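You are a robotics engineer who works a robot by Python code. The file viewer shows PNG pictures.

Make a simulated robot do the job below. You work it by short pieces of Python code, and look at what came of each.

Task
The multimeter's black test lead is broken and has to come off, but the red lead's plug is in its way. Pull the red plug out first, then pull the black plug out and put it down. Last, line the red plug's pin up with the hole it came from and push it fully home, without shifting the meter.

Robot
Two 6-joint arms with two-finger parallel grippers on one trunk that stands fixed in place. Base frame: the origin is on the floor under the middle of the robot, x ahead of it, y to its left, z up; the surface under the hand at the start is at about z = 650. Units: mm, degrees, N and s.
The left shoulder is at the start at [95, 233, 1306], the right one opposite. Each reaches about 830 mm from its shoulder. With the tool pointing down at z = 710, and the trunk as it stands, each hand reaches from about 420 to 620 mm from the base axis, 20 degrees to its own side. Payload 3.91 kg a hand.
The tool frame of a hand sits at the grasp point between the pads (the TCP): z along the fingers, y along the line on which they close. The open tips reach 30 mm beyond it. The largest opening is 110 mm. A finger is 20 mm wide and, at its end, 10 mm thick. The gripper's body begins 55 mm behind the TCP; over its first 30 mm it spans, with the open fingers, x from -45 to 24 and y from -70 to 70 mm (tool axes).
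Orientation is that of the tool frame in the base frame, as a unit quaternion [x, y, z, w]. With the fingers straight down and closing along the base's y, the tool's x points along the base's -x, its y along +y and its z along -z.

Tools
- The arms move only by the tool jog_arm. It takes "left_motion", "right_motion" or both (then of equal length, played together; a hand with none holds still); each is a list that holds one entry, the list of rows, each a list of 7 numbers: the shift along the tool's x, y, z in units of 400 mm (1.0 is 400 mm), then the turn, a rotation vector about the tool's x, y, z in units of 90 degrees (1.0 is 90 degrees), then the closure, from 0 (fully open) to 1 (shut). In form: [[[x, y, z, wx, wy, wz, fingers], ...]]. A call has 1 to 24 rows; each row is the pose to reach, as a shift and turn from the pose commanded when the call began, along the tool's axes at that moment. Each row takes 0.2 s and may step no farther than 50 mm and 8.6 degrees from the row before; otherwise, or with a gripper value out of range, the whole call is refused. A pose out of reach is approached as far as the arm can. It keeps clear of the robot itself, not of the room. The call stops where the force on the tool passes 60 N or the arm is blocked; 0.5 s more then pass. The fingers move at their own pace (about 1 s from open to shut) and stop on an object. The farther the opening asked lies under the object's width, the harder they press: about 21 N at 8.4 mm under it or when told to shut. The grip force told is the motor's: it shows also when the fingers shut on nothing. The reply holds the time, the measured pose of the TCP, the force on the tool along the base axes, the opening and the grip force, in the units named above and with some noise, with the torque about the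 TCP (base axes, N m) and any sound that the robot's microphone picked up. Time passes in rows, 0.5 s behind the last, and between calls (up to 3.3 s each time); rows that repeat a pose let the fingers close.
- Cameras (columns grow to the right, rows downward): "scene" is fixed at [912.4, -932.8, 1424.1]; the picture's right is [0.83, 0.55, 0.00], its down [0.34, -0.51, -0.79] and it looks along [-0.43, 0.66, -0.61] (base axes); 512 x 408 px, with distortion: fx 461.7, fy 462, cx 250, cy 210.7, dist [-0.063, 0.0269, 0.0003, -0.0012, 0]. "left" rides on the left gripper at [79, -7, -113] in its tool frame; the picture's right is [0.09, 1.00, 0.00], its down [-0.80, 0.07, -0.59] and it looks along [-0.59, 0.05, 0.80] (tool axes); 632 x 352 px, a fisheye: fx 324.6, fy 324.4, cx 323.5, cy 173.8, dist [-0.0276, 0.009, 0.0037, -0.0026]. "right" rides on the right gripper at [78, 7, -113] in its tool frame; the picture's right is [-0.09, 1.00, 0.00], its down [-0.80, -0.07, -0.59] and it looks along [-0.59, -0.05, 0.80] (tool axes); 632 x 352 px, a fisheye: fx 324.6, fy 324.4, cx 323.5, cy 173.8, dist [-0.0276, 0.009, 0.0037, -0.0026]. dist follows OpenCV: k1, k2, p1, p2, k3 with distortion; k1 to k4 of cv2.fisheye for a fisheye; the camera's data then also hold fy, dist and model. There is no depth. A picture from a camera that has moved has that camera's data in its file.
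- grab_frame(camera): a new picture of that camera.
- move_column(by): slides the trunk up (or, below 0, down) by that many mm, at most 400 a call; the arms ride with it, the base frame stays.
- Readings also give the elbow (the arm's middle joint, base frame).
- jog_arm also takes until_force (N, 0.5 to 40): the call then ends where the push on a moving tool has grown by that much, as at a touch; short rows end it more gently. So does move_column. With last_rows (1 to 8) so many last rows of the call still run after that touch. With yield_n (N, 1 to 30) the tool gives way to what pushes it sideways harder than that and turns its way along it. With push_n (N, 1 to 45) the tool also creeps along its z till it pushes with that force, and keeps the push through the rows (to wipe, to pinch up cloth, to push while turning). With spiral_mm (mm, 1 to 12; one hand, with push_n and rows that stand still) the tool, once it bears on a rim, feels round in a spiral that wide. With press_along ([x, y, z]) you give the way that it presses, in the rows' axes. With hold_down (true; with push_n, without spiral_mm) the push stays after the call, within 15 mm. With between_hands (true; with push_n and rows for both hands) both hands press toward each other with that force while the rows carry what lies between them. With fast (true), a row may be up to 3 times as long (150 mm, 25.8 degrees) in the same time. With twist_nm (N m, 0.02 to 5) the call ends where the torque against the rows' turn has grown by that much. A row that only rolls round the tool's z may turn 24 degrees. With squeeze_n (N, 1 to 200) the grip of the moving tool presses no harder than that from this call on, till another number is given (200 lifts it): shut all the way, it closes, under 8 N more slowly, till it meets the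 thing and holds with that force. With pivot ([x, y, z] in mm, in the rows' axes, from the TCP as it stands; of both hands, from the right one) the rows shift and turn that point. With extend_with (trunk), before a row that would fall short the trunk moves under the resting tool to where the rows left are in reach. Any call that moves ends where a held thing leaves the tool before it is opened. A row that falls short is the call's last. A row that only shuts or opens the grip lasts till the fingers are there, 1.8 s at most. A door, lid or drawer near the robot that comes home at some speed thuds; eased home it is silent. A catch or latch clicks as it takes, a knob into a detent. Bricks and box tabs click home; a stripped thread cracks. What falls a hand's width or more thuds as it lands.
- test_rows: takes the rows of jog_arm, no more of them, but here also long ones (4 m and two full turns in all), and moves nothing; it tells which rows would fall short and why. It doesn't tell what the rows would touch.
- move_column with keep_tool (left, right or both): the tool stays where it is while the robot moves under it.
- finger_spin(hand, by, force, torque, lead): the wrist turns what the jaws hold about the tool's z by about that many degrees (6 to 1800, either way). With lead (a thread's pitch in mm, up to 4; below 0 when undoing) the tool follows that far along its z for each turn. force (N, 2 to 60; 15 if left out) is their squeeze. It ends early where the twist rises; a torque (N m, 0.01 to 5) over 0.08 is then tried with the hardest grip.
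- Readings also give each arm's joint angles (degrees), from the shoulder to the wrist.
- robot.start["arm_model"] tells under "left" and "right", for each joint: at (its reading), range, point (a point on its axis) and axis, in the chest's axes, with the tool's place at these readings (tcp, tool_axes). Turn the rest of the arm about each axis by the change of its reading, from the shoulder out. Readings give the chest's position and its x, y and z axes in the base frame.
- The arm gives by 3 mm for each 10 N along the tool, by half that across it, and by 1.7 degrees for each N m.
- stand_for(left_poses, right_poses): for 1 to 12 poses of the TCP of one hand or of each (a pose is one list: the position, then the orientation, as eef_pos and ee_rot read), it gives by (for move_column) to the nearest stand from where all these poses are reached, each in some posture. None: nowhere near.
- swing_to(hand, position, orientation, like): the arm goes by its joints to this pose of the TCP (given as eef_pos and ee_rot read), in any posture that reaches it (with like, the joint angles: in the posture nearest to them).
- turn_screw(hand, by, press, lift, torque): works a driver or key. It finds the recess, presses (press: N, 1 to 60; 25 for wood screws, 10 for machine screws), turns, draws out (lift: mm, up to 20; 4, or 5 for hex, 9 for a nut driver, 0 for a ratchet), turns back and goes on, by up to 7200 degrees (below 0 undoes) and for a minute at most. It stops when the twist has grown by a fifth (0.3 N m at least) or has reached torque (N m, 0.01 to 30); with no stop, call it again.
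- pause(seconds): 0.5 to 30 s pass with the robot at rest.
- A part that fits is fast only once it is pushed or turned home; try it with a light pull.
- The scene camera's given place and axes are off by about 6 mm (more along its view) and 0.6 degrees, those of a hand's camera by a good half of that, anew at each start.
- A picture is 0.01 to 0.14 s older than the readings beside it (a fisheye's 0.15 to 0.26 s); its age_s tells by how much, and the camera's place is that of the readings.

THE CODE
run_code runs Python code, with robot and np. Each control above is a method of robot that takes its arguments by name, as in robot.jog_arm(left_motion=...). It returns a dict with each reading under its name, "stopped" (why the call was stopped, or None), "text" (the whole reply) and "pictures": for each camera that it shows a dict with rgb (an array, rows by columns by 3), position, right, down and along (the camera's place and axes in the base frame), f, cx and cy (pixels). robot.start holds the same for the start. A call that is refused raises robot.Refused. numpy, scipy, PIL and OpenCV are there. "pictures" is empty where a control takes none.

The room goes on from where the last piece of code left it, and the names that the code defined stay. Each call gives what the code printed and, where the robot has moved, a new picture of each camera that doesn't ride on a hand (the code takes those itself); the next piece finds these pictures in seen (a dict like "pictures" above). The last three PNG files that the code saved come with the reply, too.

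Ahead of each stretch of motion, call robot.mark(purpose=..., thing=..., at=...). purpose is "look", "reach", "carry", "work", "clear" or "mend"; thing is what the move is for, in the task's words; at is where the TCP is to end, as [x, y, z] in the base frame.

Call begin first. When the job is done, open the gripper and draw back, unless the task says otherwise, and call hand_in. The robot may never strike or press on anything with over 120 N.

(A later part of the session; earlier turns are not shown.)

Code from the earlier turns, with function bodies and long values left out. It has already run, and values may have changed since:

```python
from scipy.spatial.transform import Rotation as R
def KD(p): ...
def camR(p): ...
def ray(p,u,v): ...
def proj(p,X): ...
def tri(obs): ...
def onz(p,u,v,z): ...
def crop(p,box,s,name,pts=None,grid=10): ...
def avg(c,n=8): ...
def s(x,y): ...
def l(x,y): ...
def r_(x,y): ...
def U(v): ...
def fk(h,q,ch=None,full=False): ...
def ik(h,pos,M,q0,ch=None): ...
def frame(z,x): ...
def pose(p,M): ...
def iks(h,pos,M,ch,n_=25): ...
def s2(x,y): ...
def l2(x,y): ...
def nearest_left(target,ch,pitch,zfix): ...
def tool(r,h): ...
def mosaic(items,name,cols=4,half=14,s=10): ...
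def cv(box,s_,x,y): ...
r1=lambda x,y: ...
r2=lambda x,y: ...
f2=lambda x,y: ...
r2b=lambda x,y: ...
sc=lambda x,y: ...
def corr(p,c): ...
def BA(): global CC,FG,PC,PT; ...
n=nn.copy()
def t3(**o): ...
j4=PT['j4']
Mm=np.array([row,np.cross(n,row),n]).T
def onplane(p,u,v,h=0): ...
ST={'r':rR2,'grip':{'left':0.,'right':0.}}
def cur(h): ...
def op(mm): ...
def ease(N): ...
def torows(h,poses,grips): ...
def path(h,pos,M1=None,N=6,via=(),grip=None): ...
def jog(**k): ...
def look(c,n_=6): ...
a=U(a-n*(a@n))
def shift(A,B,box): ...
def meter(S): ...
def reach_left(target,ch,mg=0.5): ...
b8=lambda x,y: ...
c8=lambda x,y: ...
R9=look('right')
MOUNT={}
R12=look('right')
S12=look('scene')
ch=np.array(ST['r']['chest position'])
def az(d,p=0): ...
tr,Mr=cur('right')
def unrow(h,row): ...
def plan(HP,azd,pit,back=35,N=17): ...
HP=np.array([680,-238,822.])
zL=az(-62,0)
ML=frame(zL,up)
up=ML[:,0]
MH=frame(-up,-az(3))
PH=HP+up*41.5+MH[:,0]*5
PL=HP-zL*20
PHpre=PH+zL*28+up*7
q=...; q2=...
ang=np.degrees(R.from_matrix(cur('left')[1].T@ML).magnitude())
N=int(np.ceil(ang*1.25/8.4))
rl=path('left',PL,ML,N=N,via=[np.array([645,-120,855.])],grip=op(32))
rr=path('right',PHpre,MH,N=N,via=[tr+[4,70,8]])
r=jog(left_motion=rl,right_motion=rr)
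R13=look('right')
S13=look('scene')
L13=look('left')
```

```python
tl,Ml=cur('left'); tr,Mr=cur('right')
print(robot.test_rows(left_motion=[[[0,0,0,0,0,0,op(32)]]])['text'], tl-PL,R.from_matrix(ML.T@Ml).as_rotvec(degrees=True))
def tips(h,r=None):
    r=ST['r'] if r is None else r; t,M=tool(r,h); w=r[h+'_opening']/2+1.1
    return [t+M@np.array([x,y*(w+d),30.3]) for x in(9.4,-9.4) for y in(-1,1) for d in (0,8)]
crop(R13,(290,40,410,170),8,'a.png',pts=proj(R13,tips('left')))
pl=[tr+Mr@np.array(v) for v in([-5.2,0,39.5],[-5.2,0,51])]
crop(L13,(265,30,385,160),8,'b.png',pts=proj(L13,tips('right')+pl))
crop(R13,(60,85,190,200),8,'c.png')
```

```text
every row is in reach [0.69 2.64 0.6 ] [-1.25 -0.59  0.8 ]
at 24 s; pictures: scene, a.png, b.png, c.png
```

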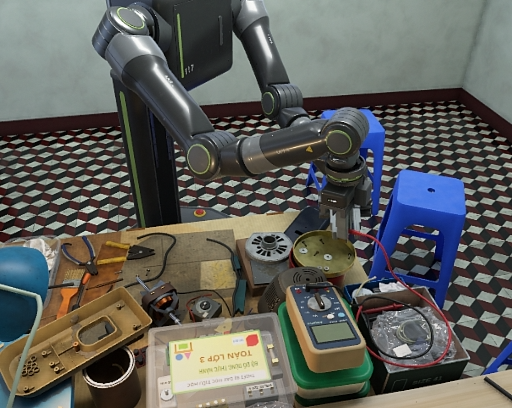

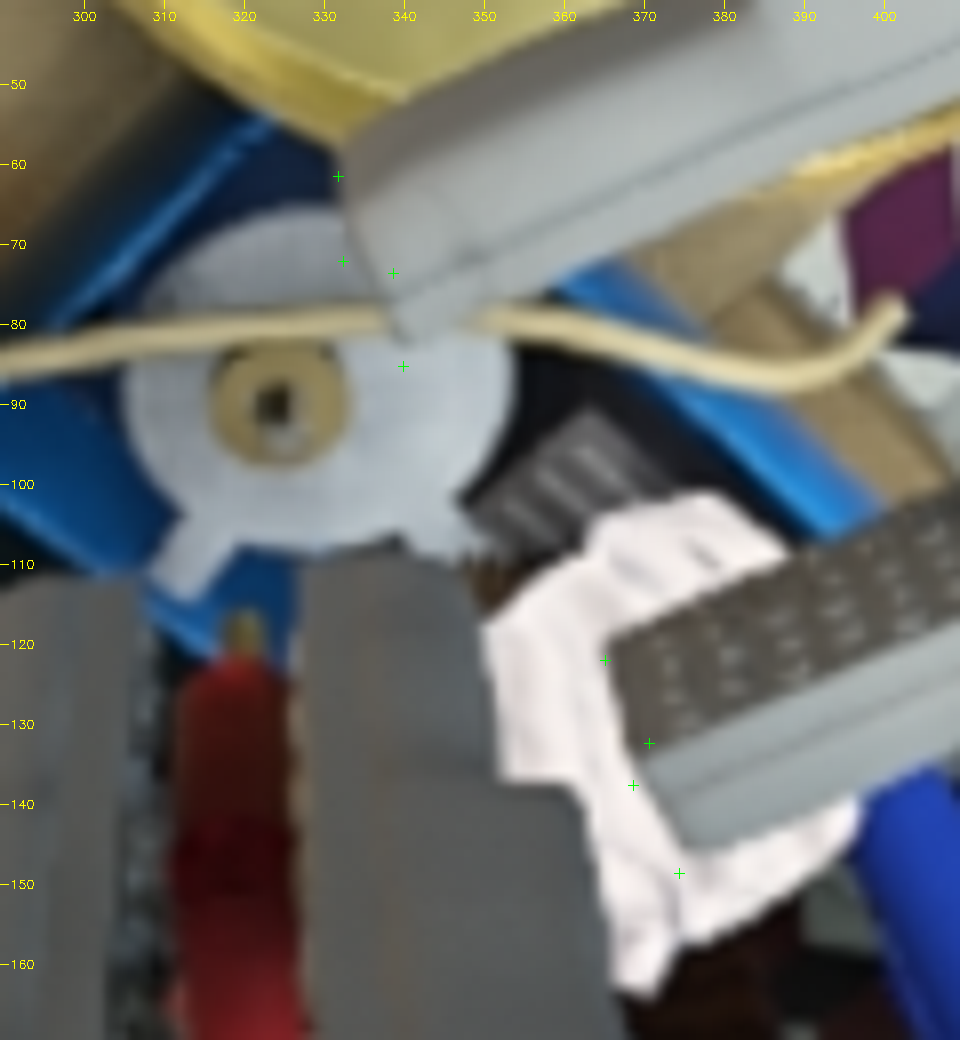

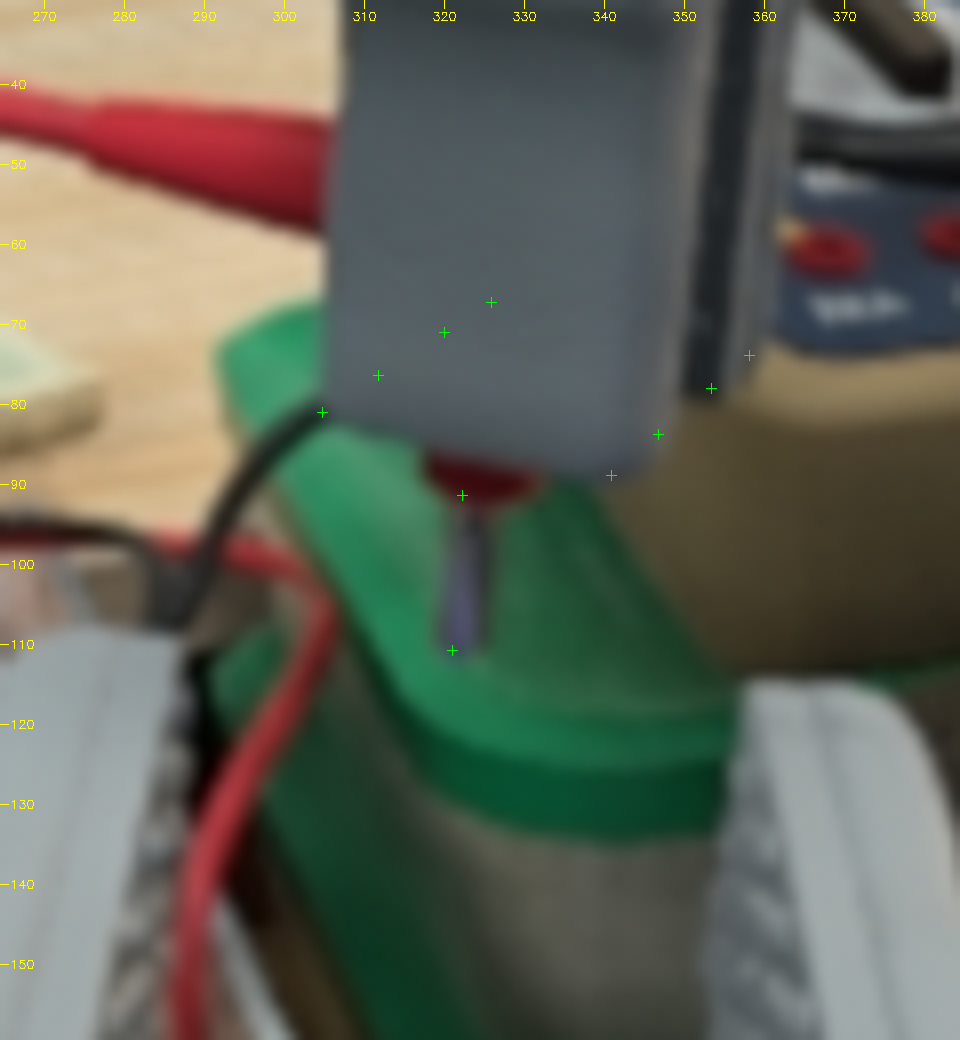

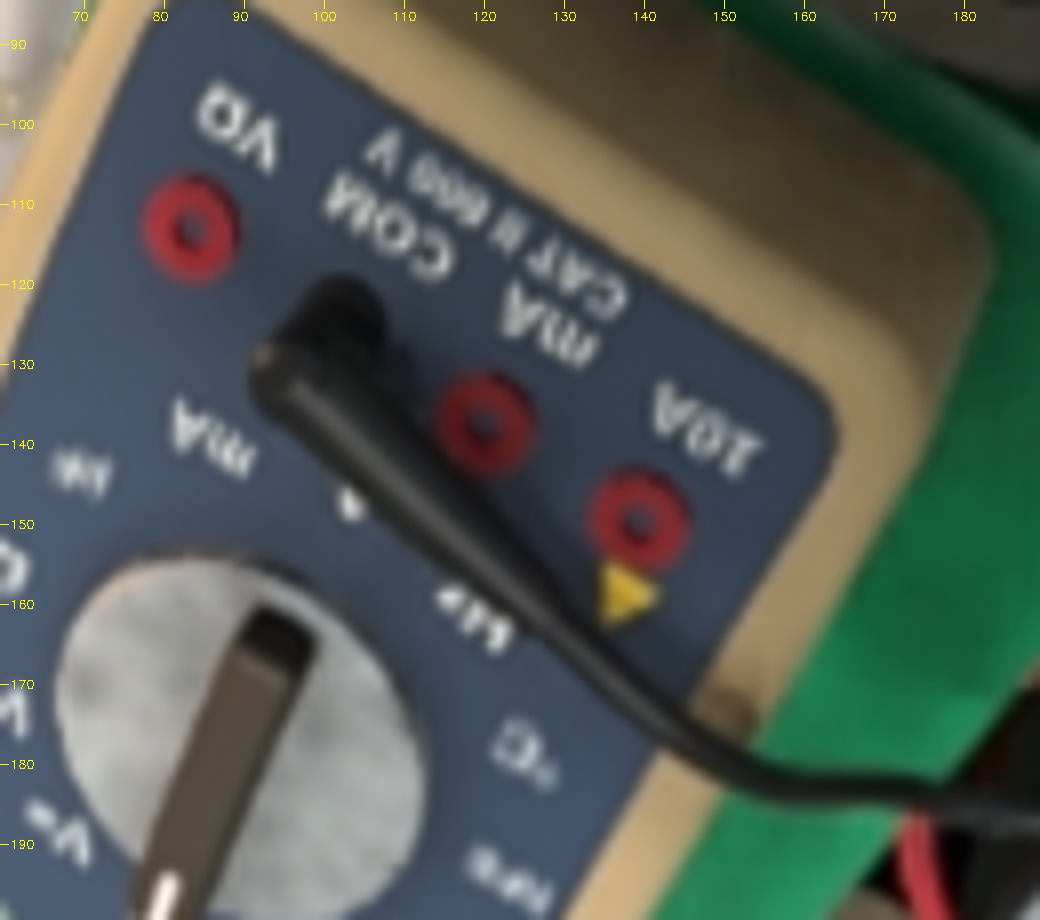

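```python
print('pin tip',Mr.T@(tri([(R13,320,118),(L13,322,110.3)])[0]-tr),'base',Mr.T@(tri([(R13,318.9,128),(L13,325,88.5)])[0]-tr))
up=Ml[:,0]; MH=frame(-up,-az(3)); HP=tl+Ml@np.array([0,0,19.])
PH=HP+up*42.5+MH[:,0]*4.3
rr=path('right',PH,MH,N=6,via=[PH+up*6+Ml[:,2]*6])
rl=[[0,0,0,0,0,0,op(32 if i<3 else 18)] for i in range(6)]
r=jog(left_motion=rl,right_motion=rr); r14=r
R14=look('right'); L14=look('left'); S14=look('scene')
tl,Ml=cur('left'); tr,Mr=cur('right'); pl=[tr+Mr@np.array(v) for v in([-4,0,37.3],[-4.5,0,50.5])]
print('in left frame',[Ml.T@(p-tl) for p in pl],[(Ml.T@(p-tl))[0].round(1) for p in tips('right')])
crop(R14,(270,70,390,190),8,'a.png',pts=proj(R14,tips('left')))
crop(L14,(265,60,385,190),8,'b.png',pts=proj(L14,tips('right')+pl))
crop(S14,(320,200,380,255),16,'c.png')
```

```text
pin tip [-4.61  0.2  50.44] base [-4.   -0.37 37.68]
left t 25.3 pos [671.1, -217.3, 822.2] F [0.1, -0.4, 0.0] T [0.0, 0.03, -0.02] open 18.0 grip 0.2 q [50.7, -19.7, 0.0, 31.8, 93.0, -36.9, 67.3]
right t 25.3 pos [672.3, -237.7, 860.3] F [-0.2, 0.7, -0.3] T [0.01, 0.01, 0.0] open 7.9 grip 20.8 q [53.4, 14.9, 0.0, 68.9, 20.8, -113.2, 7.9]
stopped None | ["left joints allow a turn about the tool's z of: [240.0, -100.0]", "right joints allow a turn about the tool's z of: [160.0, -180.0]", 'chest position: [6.3, -2.0, 1097.9]']
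in left frame [array([ 1.83, -1.14, 19.83]), array([-11.37,  -1.6 ,  20.03])] [np.float64(8.8), np.float64(8.8), np.float64(8.8), np.float64(8.8), np.float64(8.8), np.float64(8.8), np.float64(8.8), np.float64(8.8)]
at 25 s; pictures: scene, a.png, b.png, c.png
```

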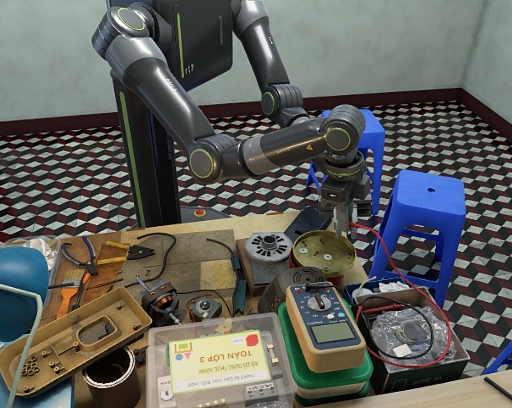

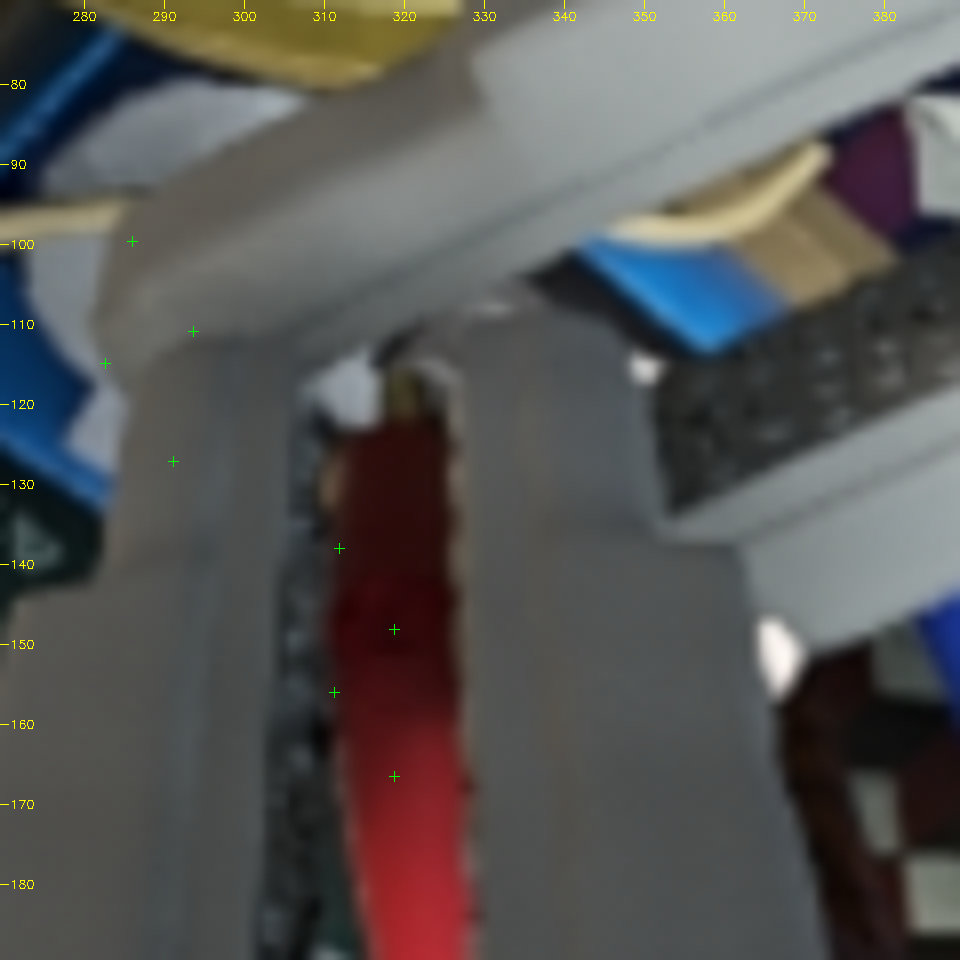

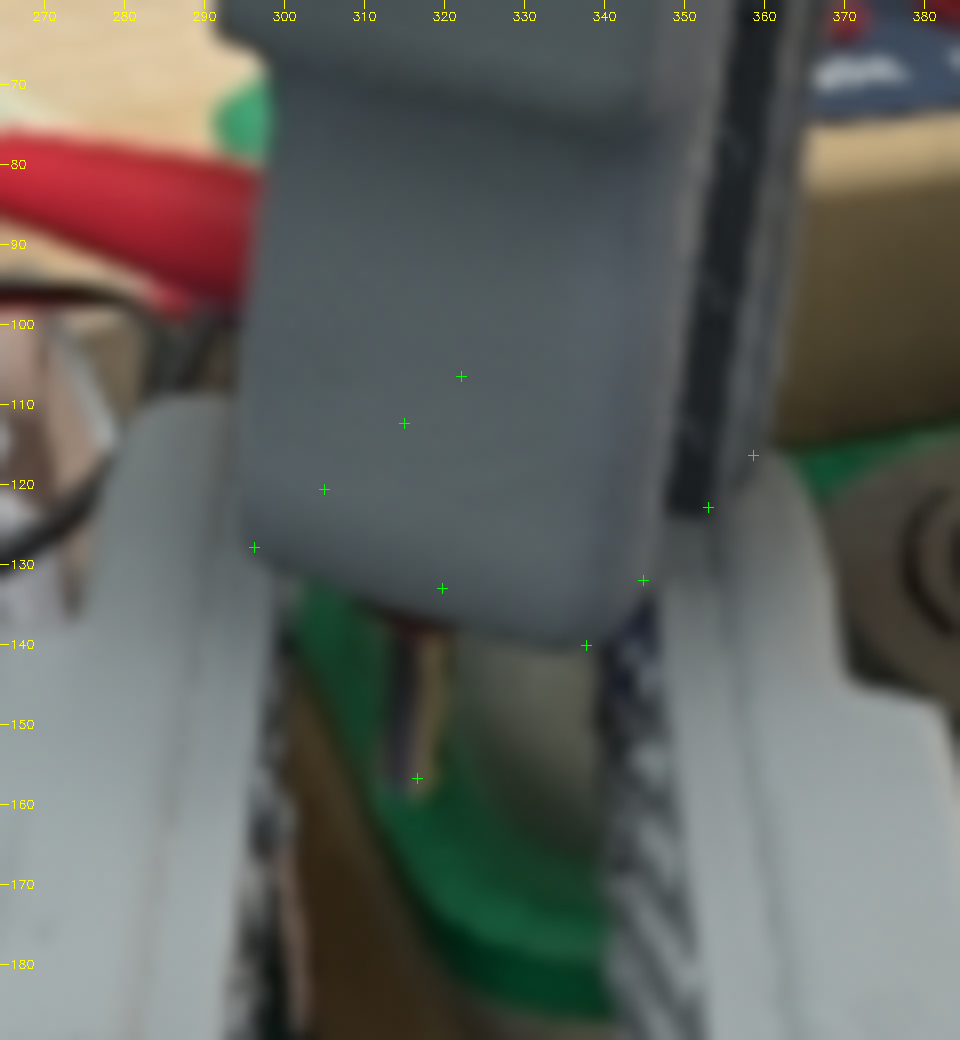

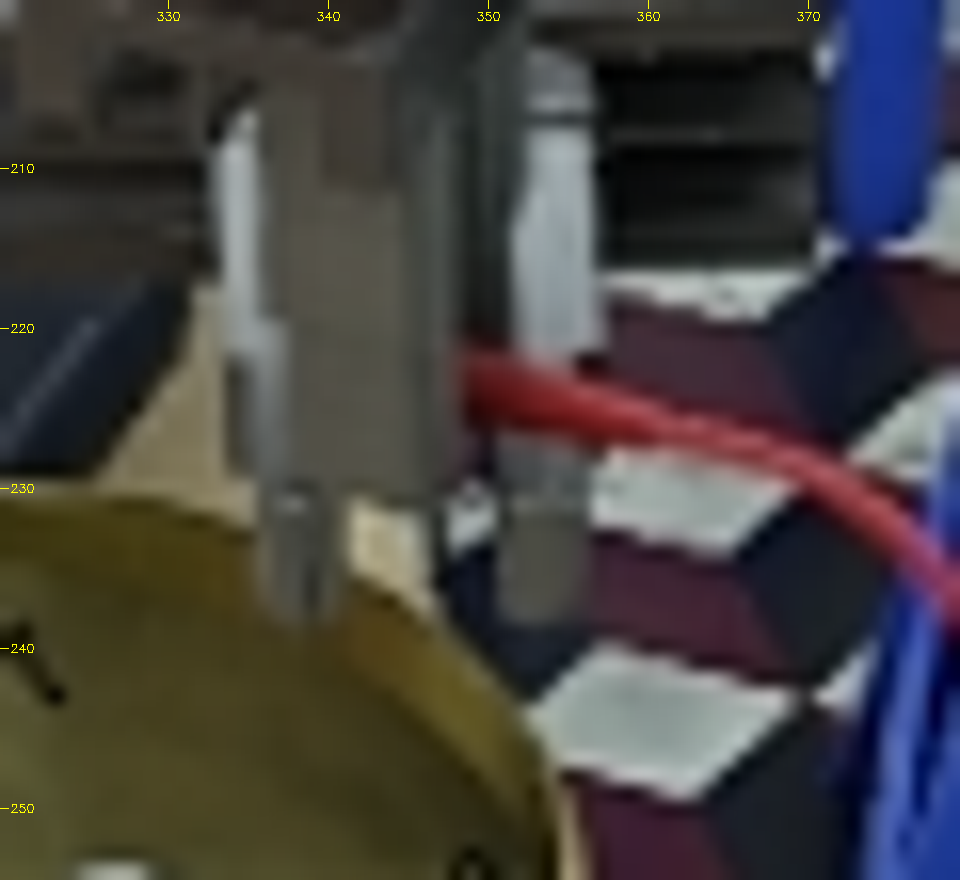

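```python
d=Mr.T@(Ml@np.array([0.8,1.9,0]))/400
r=jog(left_motion=[[0,0,0,0,0,0,1.0]]*4,right_motion=[[*map(float,d),0,0,0,1.0]]*4); r15=r
R15=look('right'); L15=look('left')
tl,Ml=cur('left'); tr,Mr=cur('right'); pl=[tr+Mr@np.array(v) for v in([-4,0,37.3],[-4.5,0,50.5])]
print('in left frame',[Ml.T@(p-tl) for p in pl],(Ml.T@(tips('right')[0]-tl))[0])
crop(R15,(270,70,390,190),8,'a.png')
crop(L15,(265,60,385,190),8,'b.png',pts=proj(L15,tips('right')+pl))
```

```text
left t 26.4 pos [671.0, -217.2, 822.0] F [-1.0, -1.1, 0.3] T [-0.03, -0.03, -0.05] open 7.2 grip 21.3 q [50.7, -19.7, 0.0, 31.8, 92.9, -37.0, 67.4]
right t 26.4 pos [669.6, -238.2, 862.4] F [0.8, -0.1, 0.3] T [0.0, -0.01, 0.04] open 7.9 grip 20.9 q [53.2, 15.1, 0.0, 69.6, 21.1, -113.5, 8.0]
stopped None | ["left joints allow a turn about the tool's z of: [240.0, -100.0]", "right joints allow a turn about the tool's z of: [160.0, -180.0]", 'chest position: [6.3, -2.1, 1097.9]']
in left frame [array([ 4.5 ,  0.89, 19.2 ]), array([-8.7 ,  0.37, 19.43])] 11.431316613016403
at 26 s; pictures: scene, a.png, b.png
```

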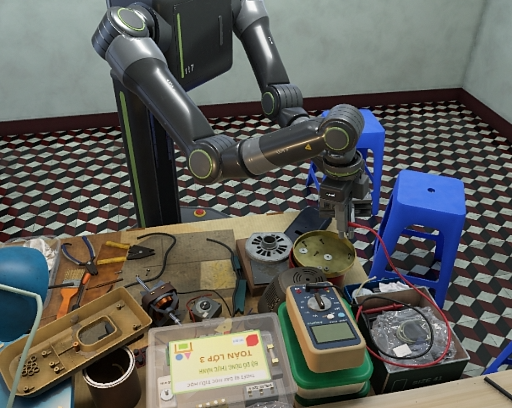

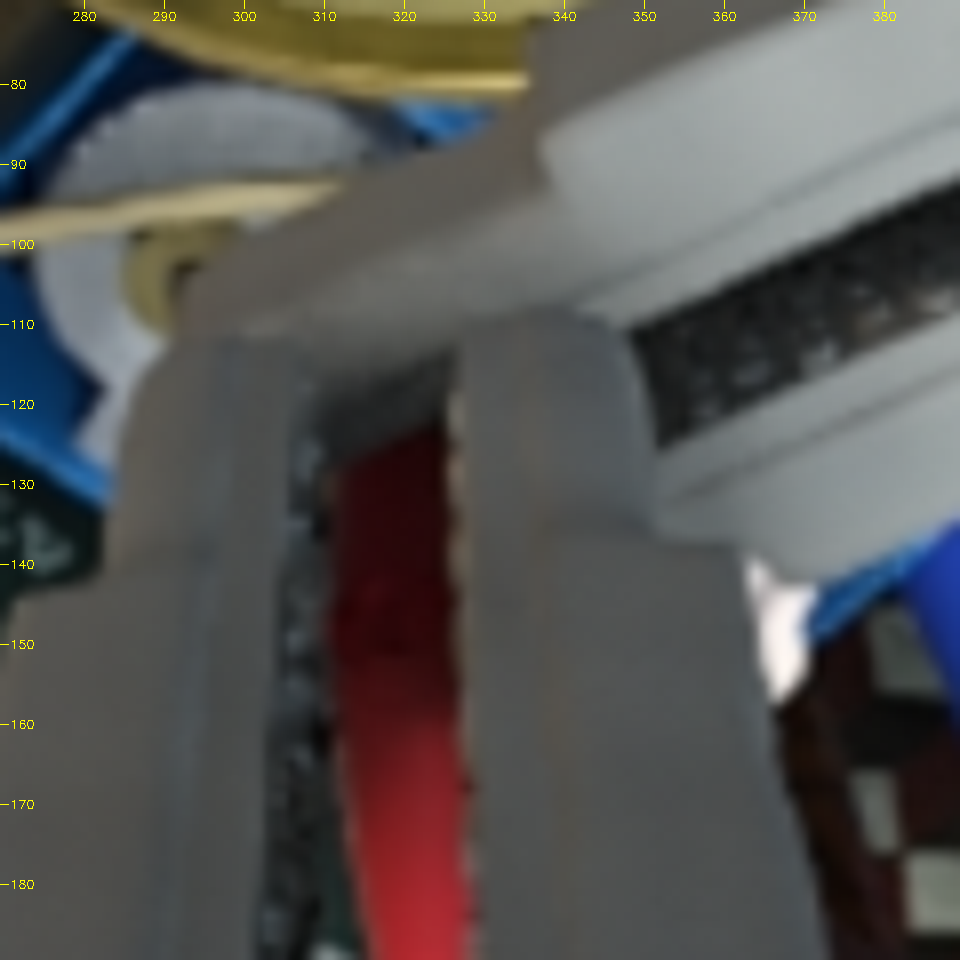

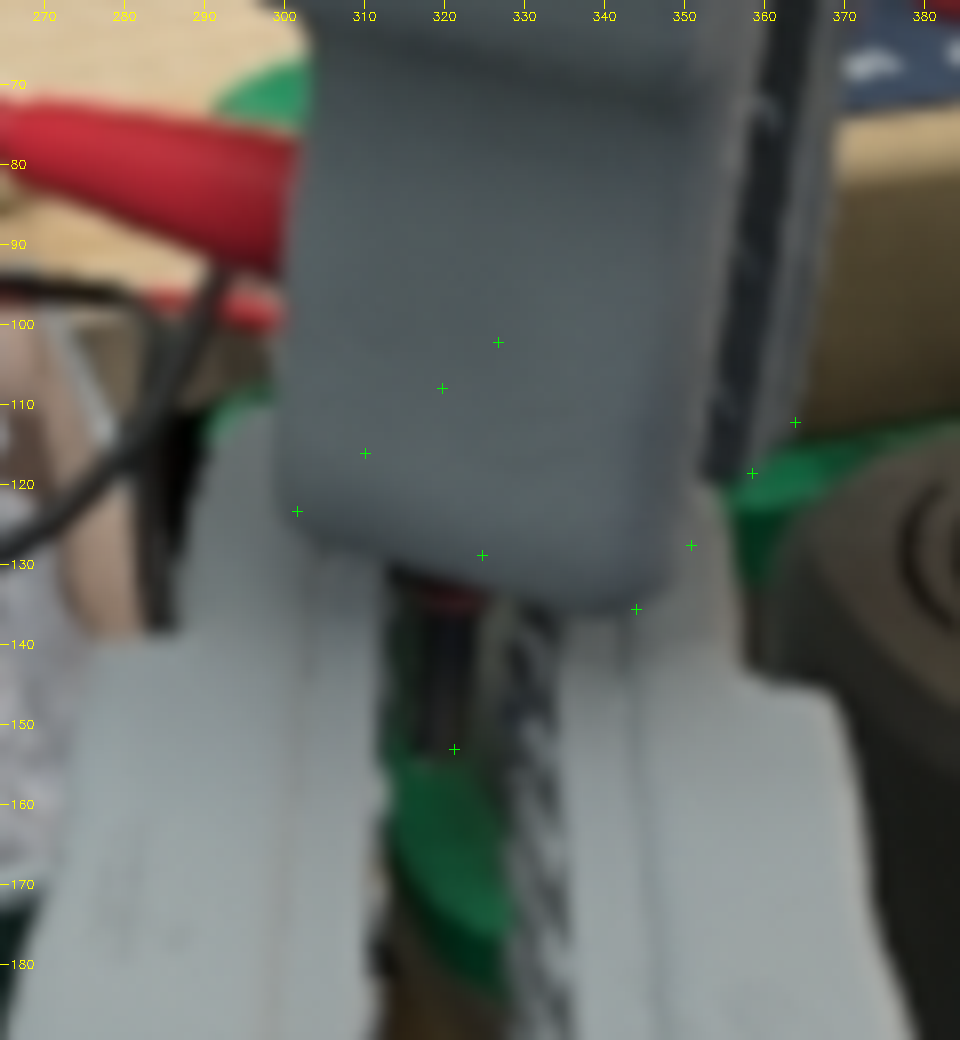

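```python
c13=lambda x,y:cv((60,85),8,x,y)
HOLE,e=tri([(R13,*c13(192,229)),(R12,*cv((260,70),7,367,213)),(S12,*cv((275,245),11,258,514)),(L13,*f2(831,115))]); print('hole',HOLE,e)
J4,e=tri([(R13,*c13(640,520)),(R9,*cv((260,70),7,578,627)),(L13,*cv((265,30),8,828,252))]); print('j4',J4,e,J4-j4)
BB=HOLE+(J4-HOLE)/3
bt,e=tri([(R13,*c13(290,383)),(S12,*cv((275,245),11,362,440))]); print('black base',BB,'top',bt,e,Mm.T@(bt-BB))
j4old=j4.copy(); j4=J4
be=onplane(R13,*c13(540,598),10); print(Mm.T@(be-BB)); ab=U(be-BB-n*((be-BB)@n)); print(ab,a)
MB=frame(-n,-ab); BH=BB+n*58+ab*1
robot.mark(purpose='clear',thing='red plug',at=[float(v) for v in tr+up*24])
r=jog(right_motion=[[0,0,0,0,0,0,op(22)]]); r16=r; print(r['left_opening'],r['left_grasp_force'])
R16=look('right'); L16=look('left')
crop(R16,(270,70,390,190),8,'a.png'); crop(L16,(245,50,385,190),7,'b.png')
def spl(h,keys,N,grip=None):
    from scipy.interpolate import PchipInterpolator
    t,M=cur(h); ts=[0]+[k[0] for k in keys]
    Y=np.array([np.zeros(6)]+[np.r_[k[1]-t,R.from_matrix(M.T@k[2]).as_rotvec()] for k in keys]); f=PchipInterpolator(ts,Y)
    g=ST['grip'][h] if grip is None else grip
    return torows(h,[(t+y[:3],M@R.from_rotvec(y[3:]).as_matrix()) for y in f(ease(N))],[g]*N)
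tr,Mr=cur('right'); Mt=R.from_rotvec([0,-5,0],degrees=True).as_matrix()@Mr
tip=tr+Mr[:,2]*25
rr=spl('right',[(.22,tip+up*25-Mt[:,2]*25,Mt),(.62,np.array([664,-335,884.]),R.from_matrix([Mt,MB]).mean().as_matrix()),(1,BH,MB)],12)
print(np.array([unrow('right',x)[0] for x in rr])); print(robot.test_rows(right_motion=[rr])['text'])
```

```text
hole [ 674.96 -420.98  810.95] [0.2, 0.8, 0.6, 0.2]
j4 [ 710.51 -387.08  811.4 ] [0.2, 0.2, 0.1] [-3.45  2.78  0.86]
black base [ 686.81 -409.68  811.1 ] top [ 684.82 -407.59  822.16] [0.2, 0.2] [ 0.08  0.38 11.43]
[28.1  -5.31 10.06]
[0.84 0.55 0.05] [0.87 0.49 0.06]
right t 27.1 pos [668.9, -238.0, 861.8] F [0.4, 0.0, 0.2] T [-0.01, 0.03, 0.0] open 21.5 grip 0.0 q [53.1, 15.1, 0.0, 69.7, 21.1, -113.7, 8.1]
stopped None | ["right joints allow a turn about the tool's z of: [160.0, -180.0]", 'chest position: [6.3, -2.1, 1097.9]']
7.2 20.8
[[ 667.21 -238.12  869.78]
 [ 665.15 -238.63  879.46]
 [ 663.77 -239.65  885.95]
 [ 663.73 -247.38  886.09]
 [ 663.78 -271.27  885.7 ]
 [ 663.86 -303.14  885.04]
 [ 663.98 -331.54  884.16]
 [ 665.06 -351.22  882.36]
 [ 668.1  -368.15  878.9 ]
 [ 671.94 -382.07  874.77]
 [ 675.64 -392.76  870.83]
 [ 678.53 -400.19  867.72]]
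every row is in reach
at 27 s; pictures: scene, a.png, b.png
```

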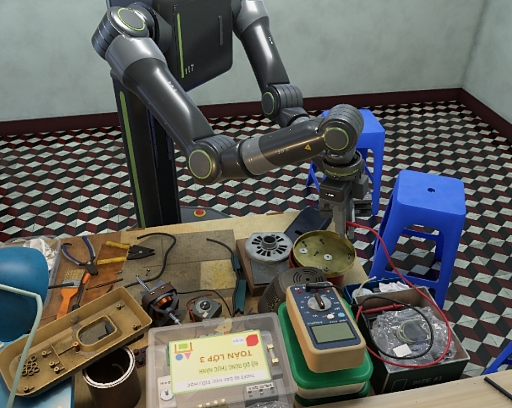

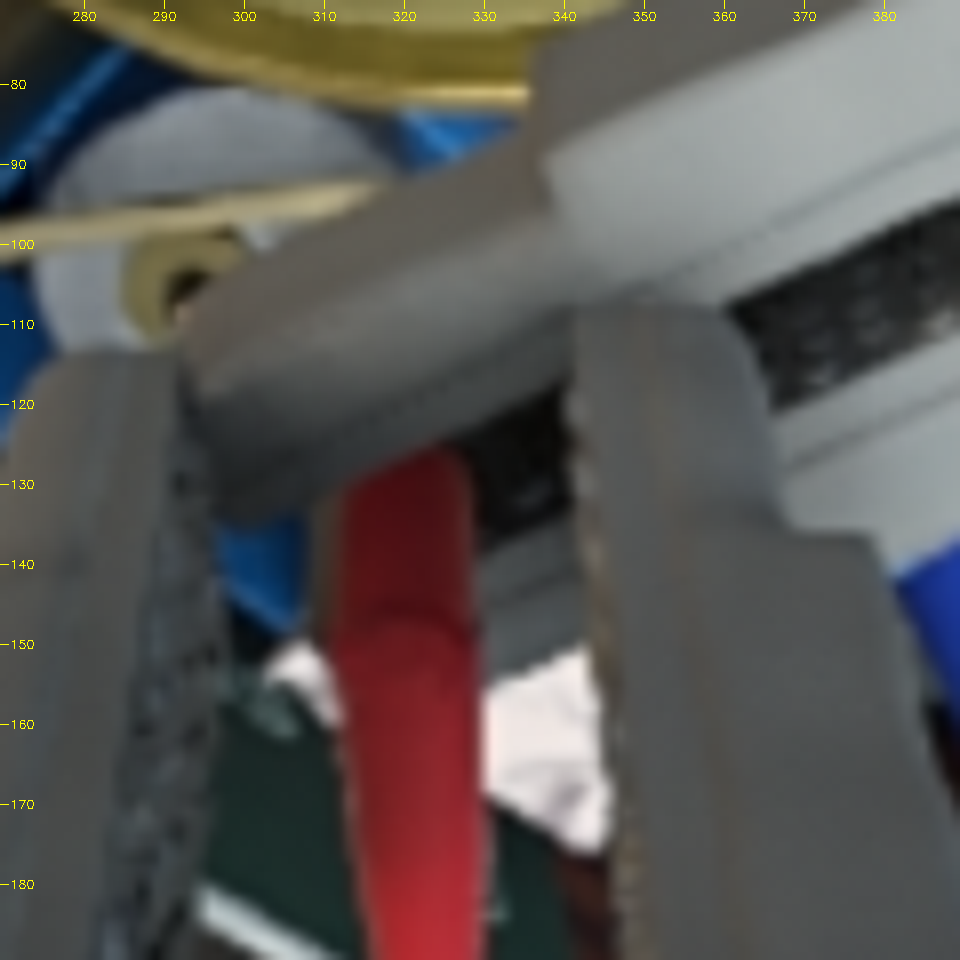

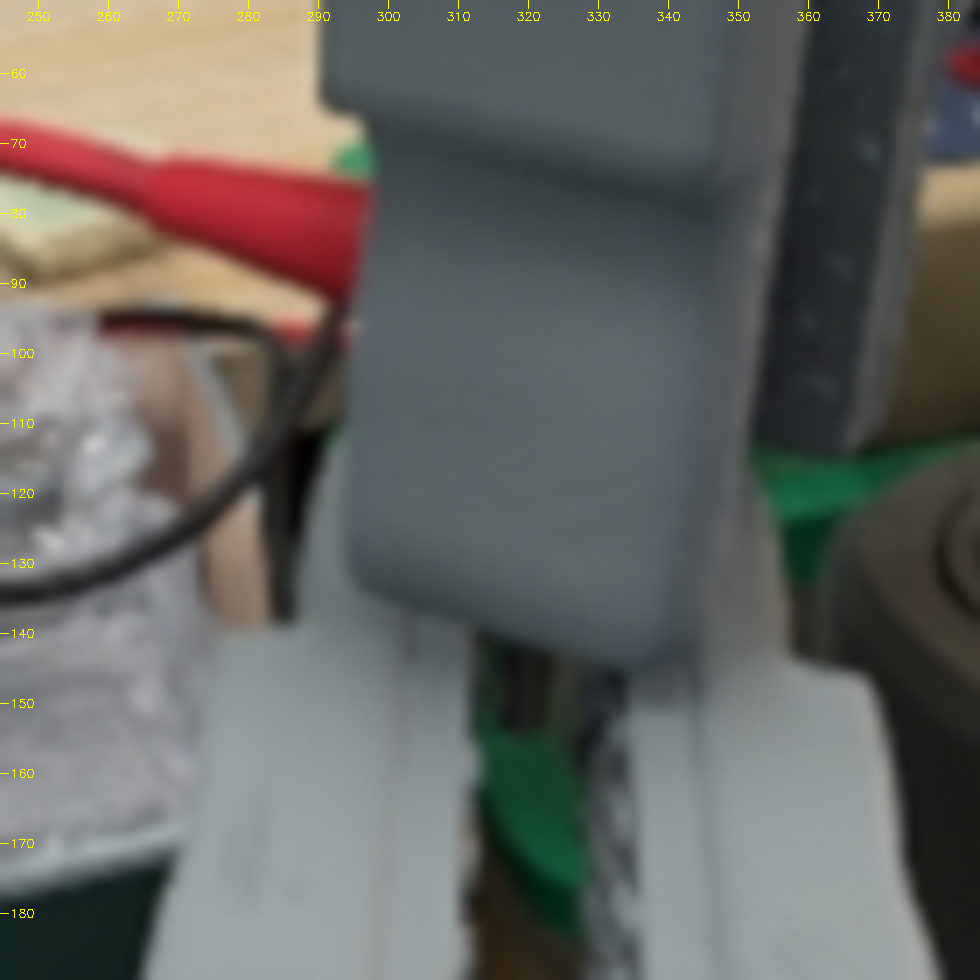

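```python
robot.mark(purpose='reach',thing='black plug',at=[float(v) for v in BB+n*34.5+ab])
for x in rr[6:]: x[6]=op(18)
r=jog(right_motion=rr); r17=r; print(r['left_opening'],r['left_grasp_force'])
R17=look('right'); L17=look('left'); S17=look('scene')
tr,Mr=cur('right'); print(Mr.T@(BB-tr),Mr.T@n*100)
crop(R17,(260,60,390,190),8,'a.png',pts=proj(R17,[BB,BB+n*13,HOLE,J4])); crop(L17,(235,10,465,180),5,'b.png',pts=proj(L17,tips('right')+[BB,BB+n*13,HOLE,J4])); crop(S17,(275,245,365,320),11,'c.png',pts=proj(S17,tips('right')))
```

```text
right t 29.9 pos [679.9, -400.0, 869.6] F [0.0, 0.1, 0.2] T [0.02, 0.01, -0.01] open 17.9 grip 0.1 q [53.2, 28.2, 0.0, 62.4, 15.7, -107.4, -36.2]
stopped None | ["right joints allow a turn about the tool's z of: [200.0, -130.0]", 'chest position: [6.3, -2.7, 1097.9]']
7.2 20.5
[ 2.33  0.99 59.65] [   0.02   -0.04 -100.  ]
at 30 s; pictures: scene, a.png, b.png, c.png
```

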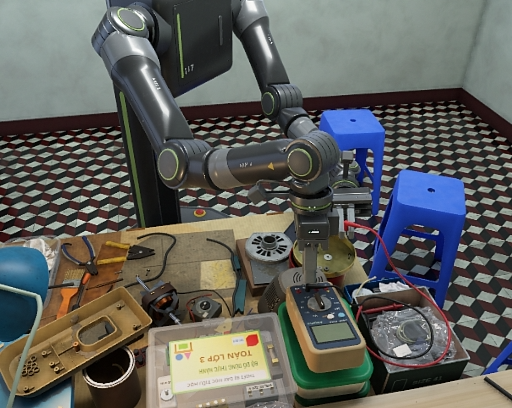

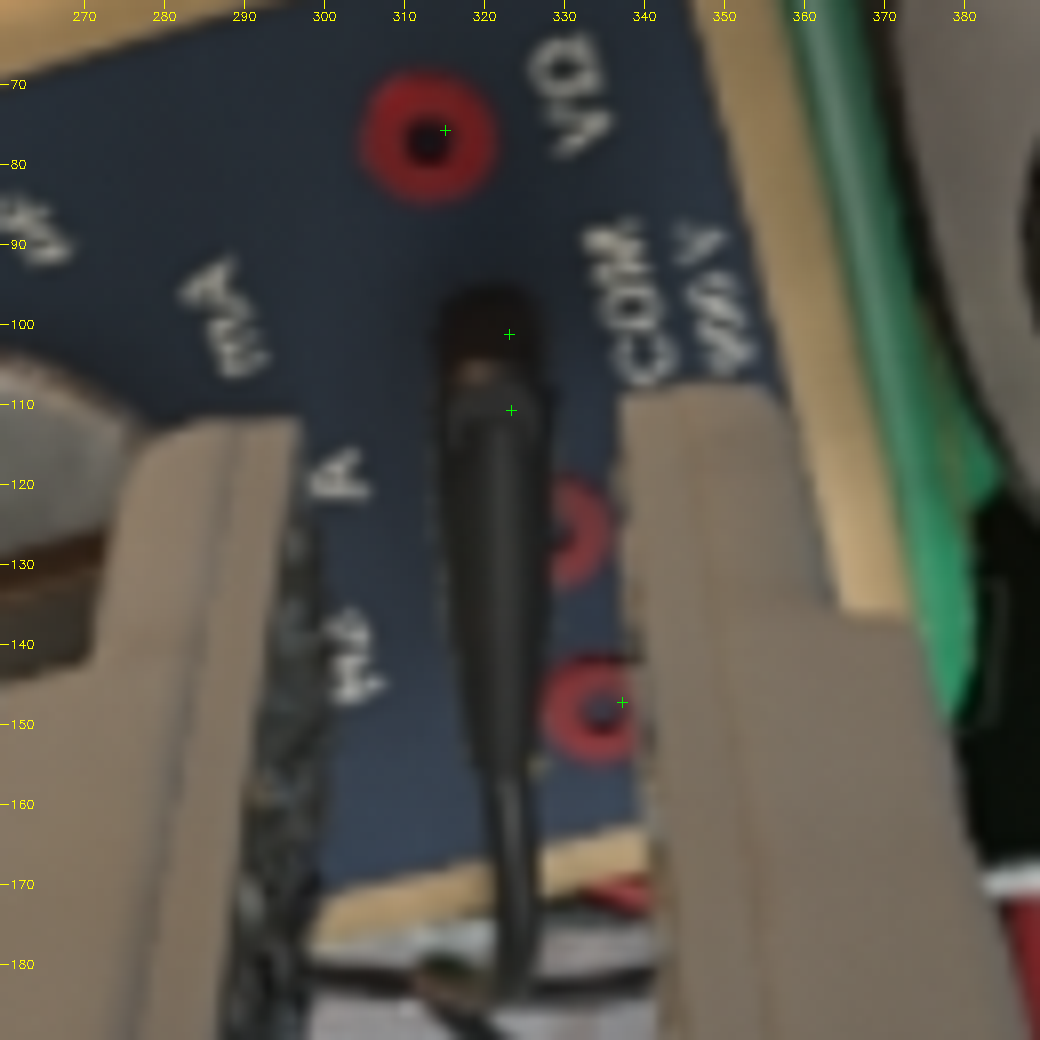

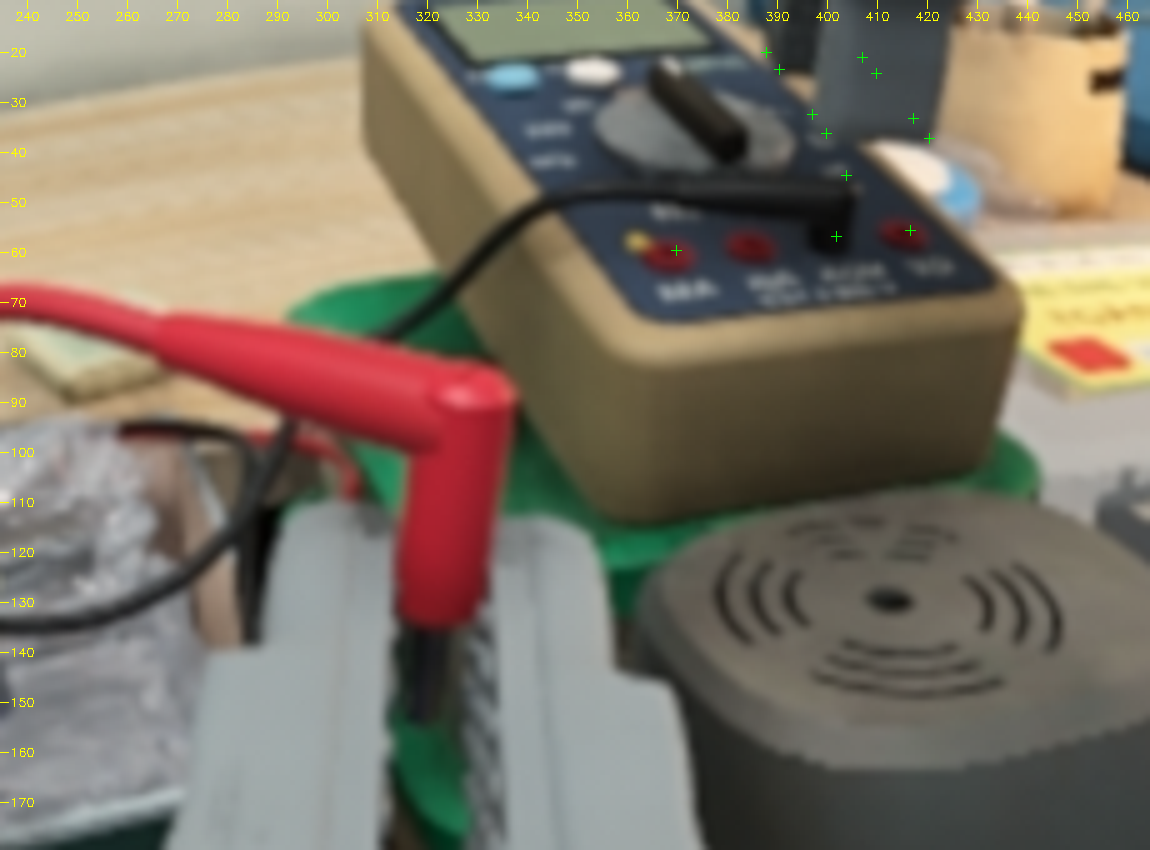

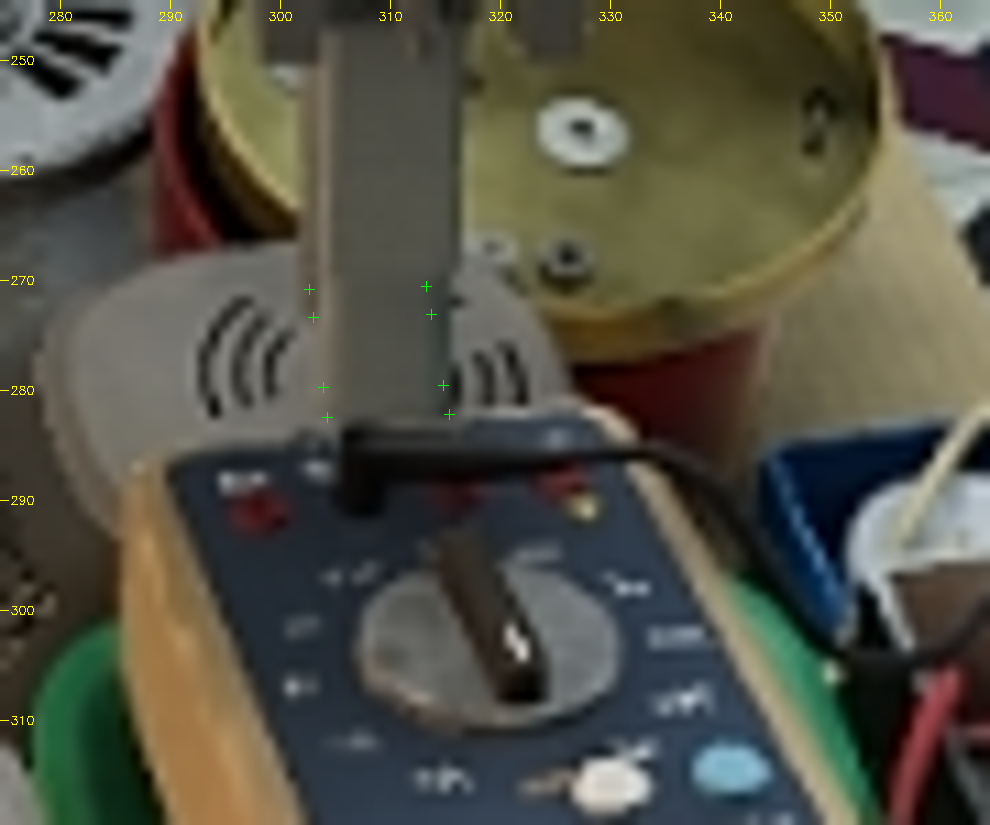

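```python
r=jog(right_motion=[[0,0.2/400*s_,25/400*s_,0,0,0,op(18)] for s_ in map(float,ease(5))],until_force=3); r18=r
R18=look('right'); L18=look('left'); S18=look('scene'); meter(S18)
tr,Mr=cur('right'); print(Mr.T@(BB-tr),Mr.T@n*100)
crop(R18,(260,70,390,200),8,'a.png',pts=proj(MOUNT['right'],[[1.5,0,33.5],[1.5,0,22]])); crop(L18,(335,10,465,100),8,'b.png'); crop(S18,(275,245,365,320),11,'c.png')
```

```text
right t 31.5 pos [682.4, -404.2, 843.9] F [0.1, -0.3, 0.0] T [0.02, 0.02, 0.01] open 17.9 grip 0.1 q [52.0, 27.5, 0.0, 59.7, 15.0, -103.5, -36.6]
stopped None | ["right joints allow a turn about the tool's z of: [210.0, -130.0]", 'chest position: [6.3, -2.7, 1097.9]']
meter px shift: dial (array([-1.59, -1.69]), 0.847) lcd (array([-2.32, -2.09]), 0.96)
[ 0.86  0.29 33.54] [   0.09   -0.24 -100.  ]
at 32 s; pictures: scene, a.png, b.png, c.png
```

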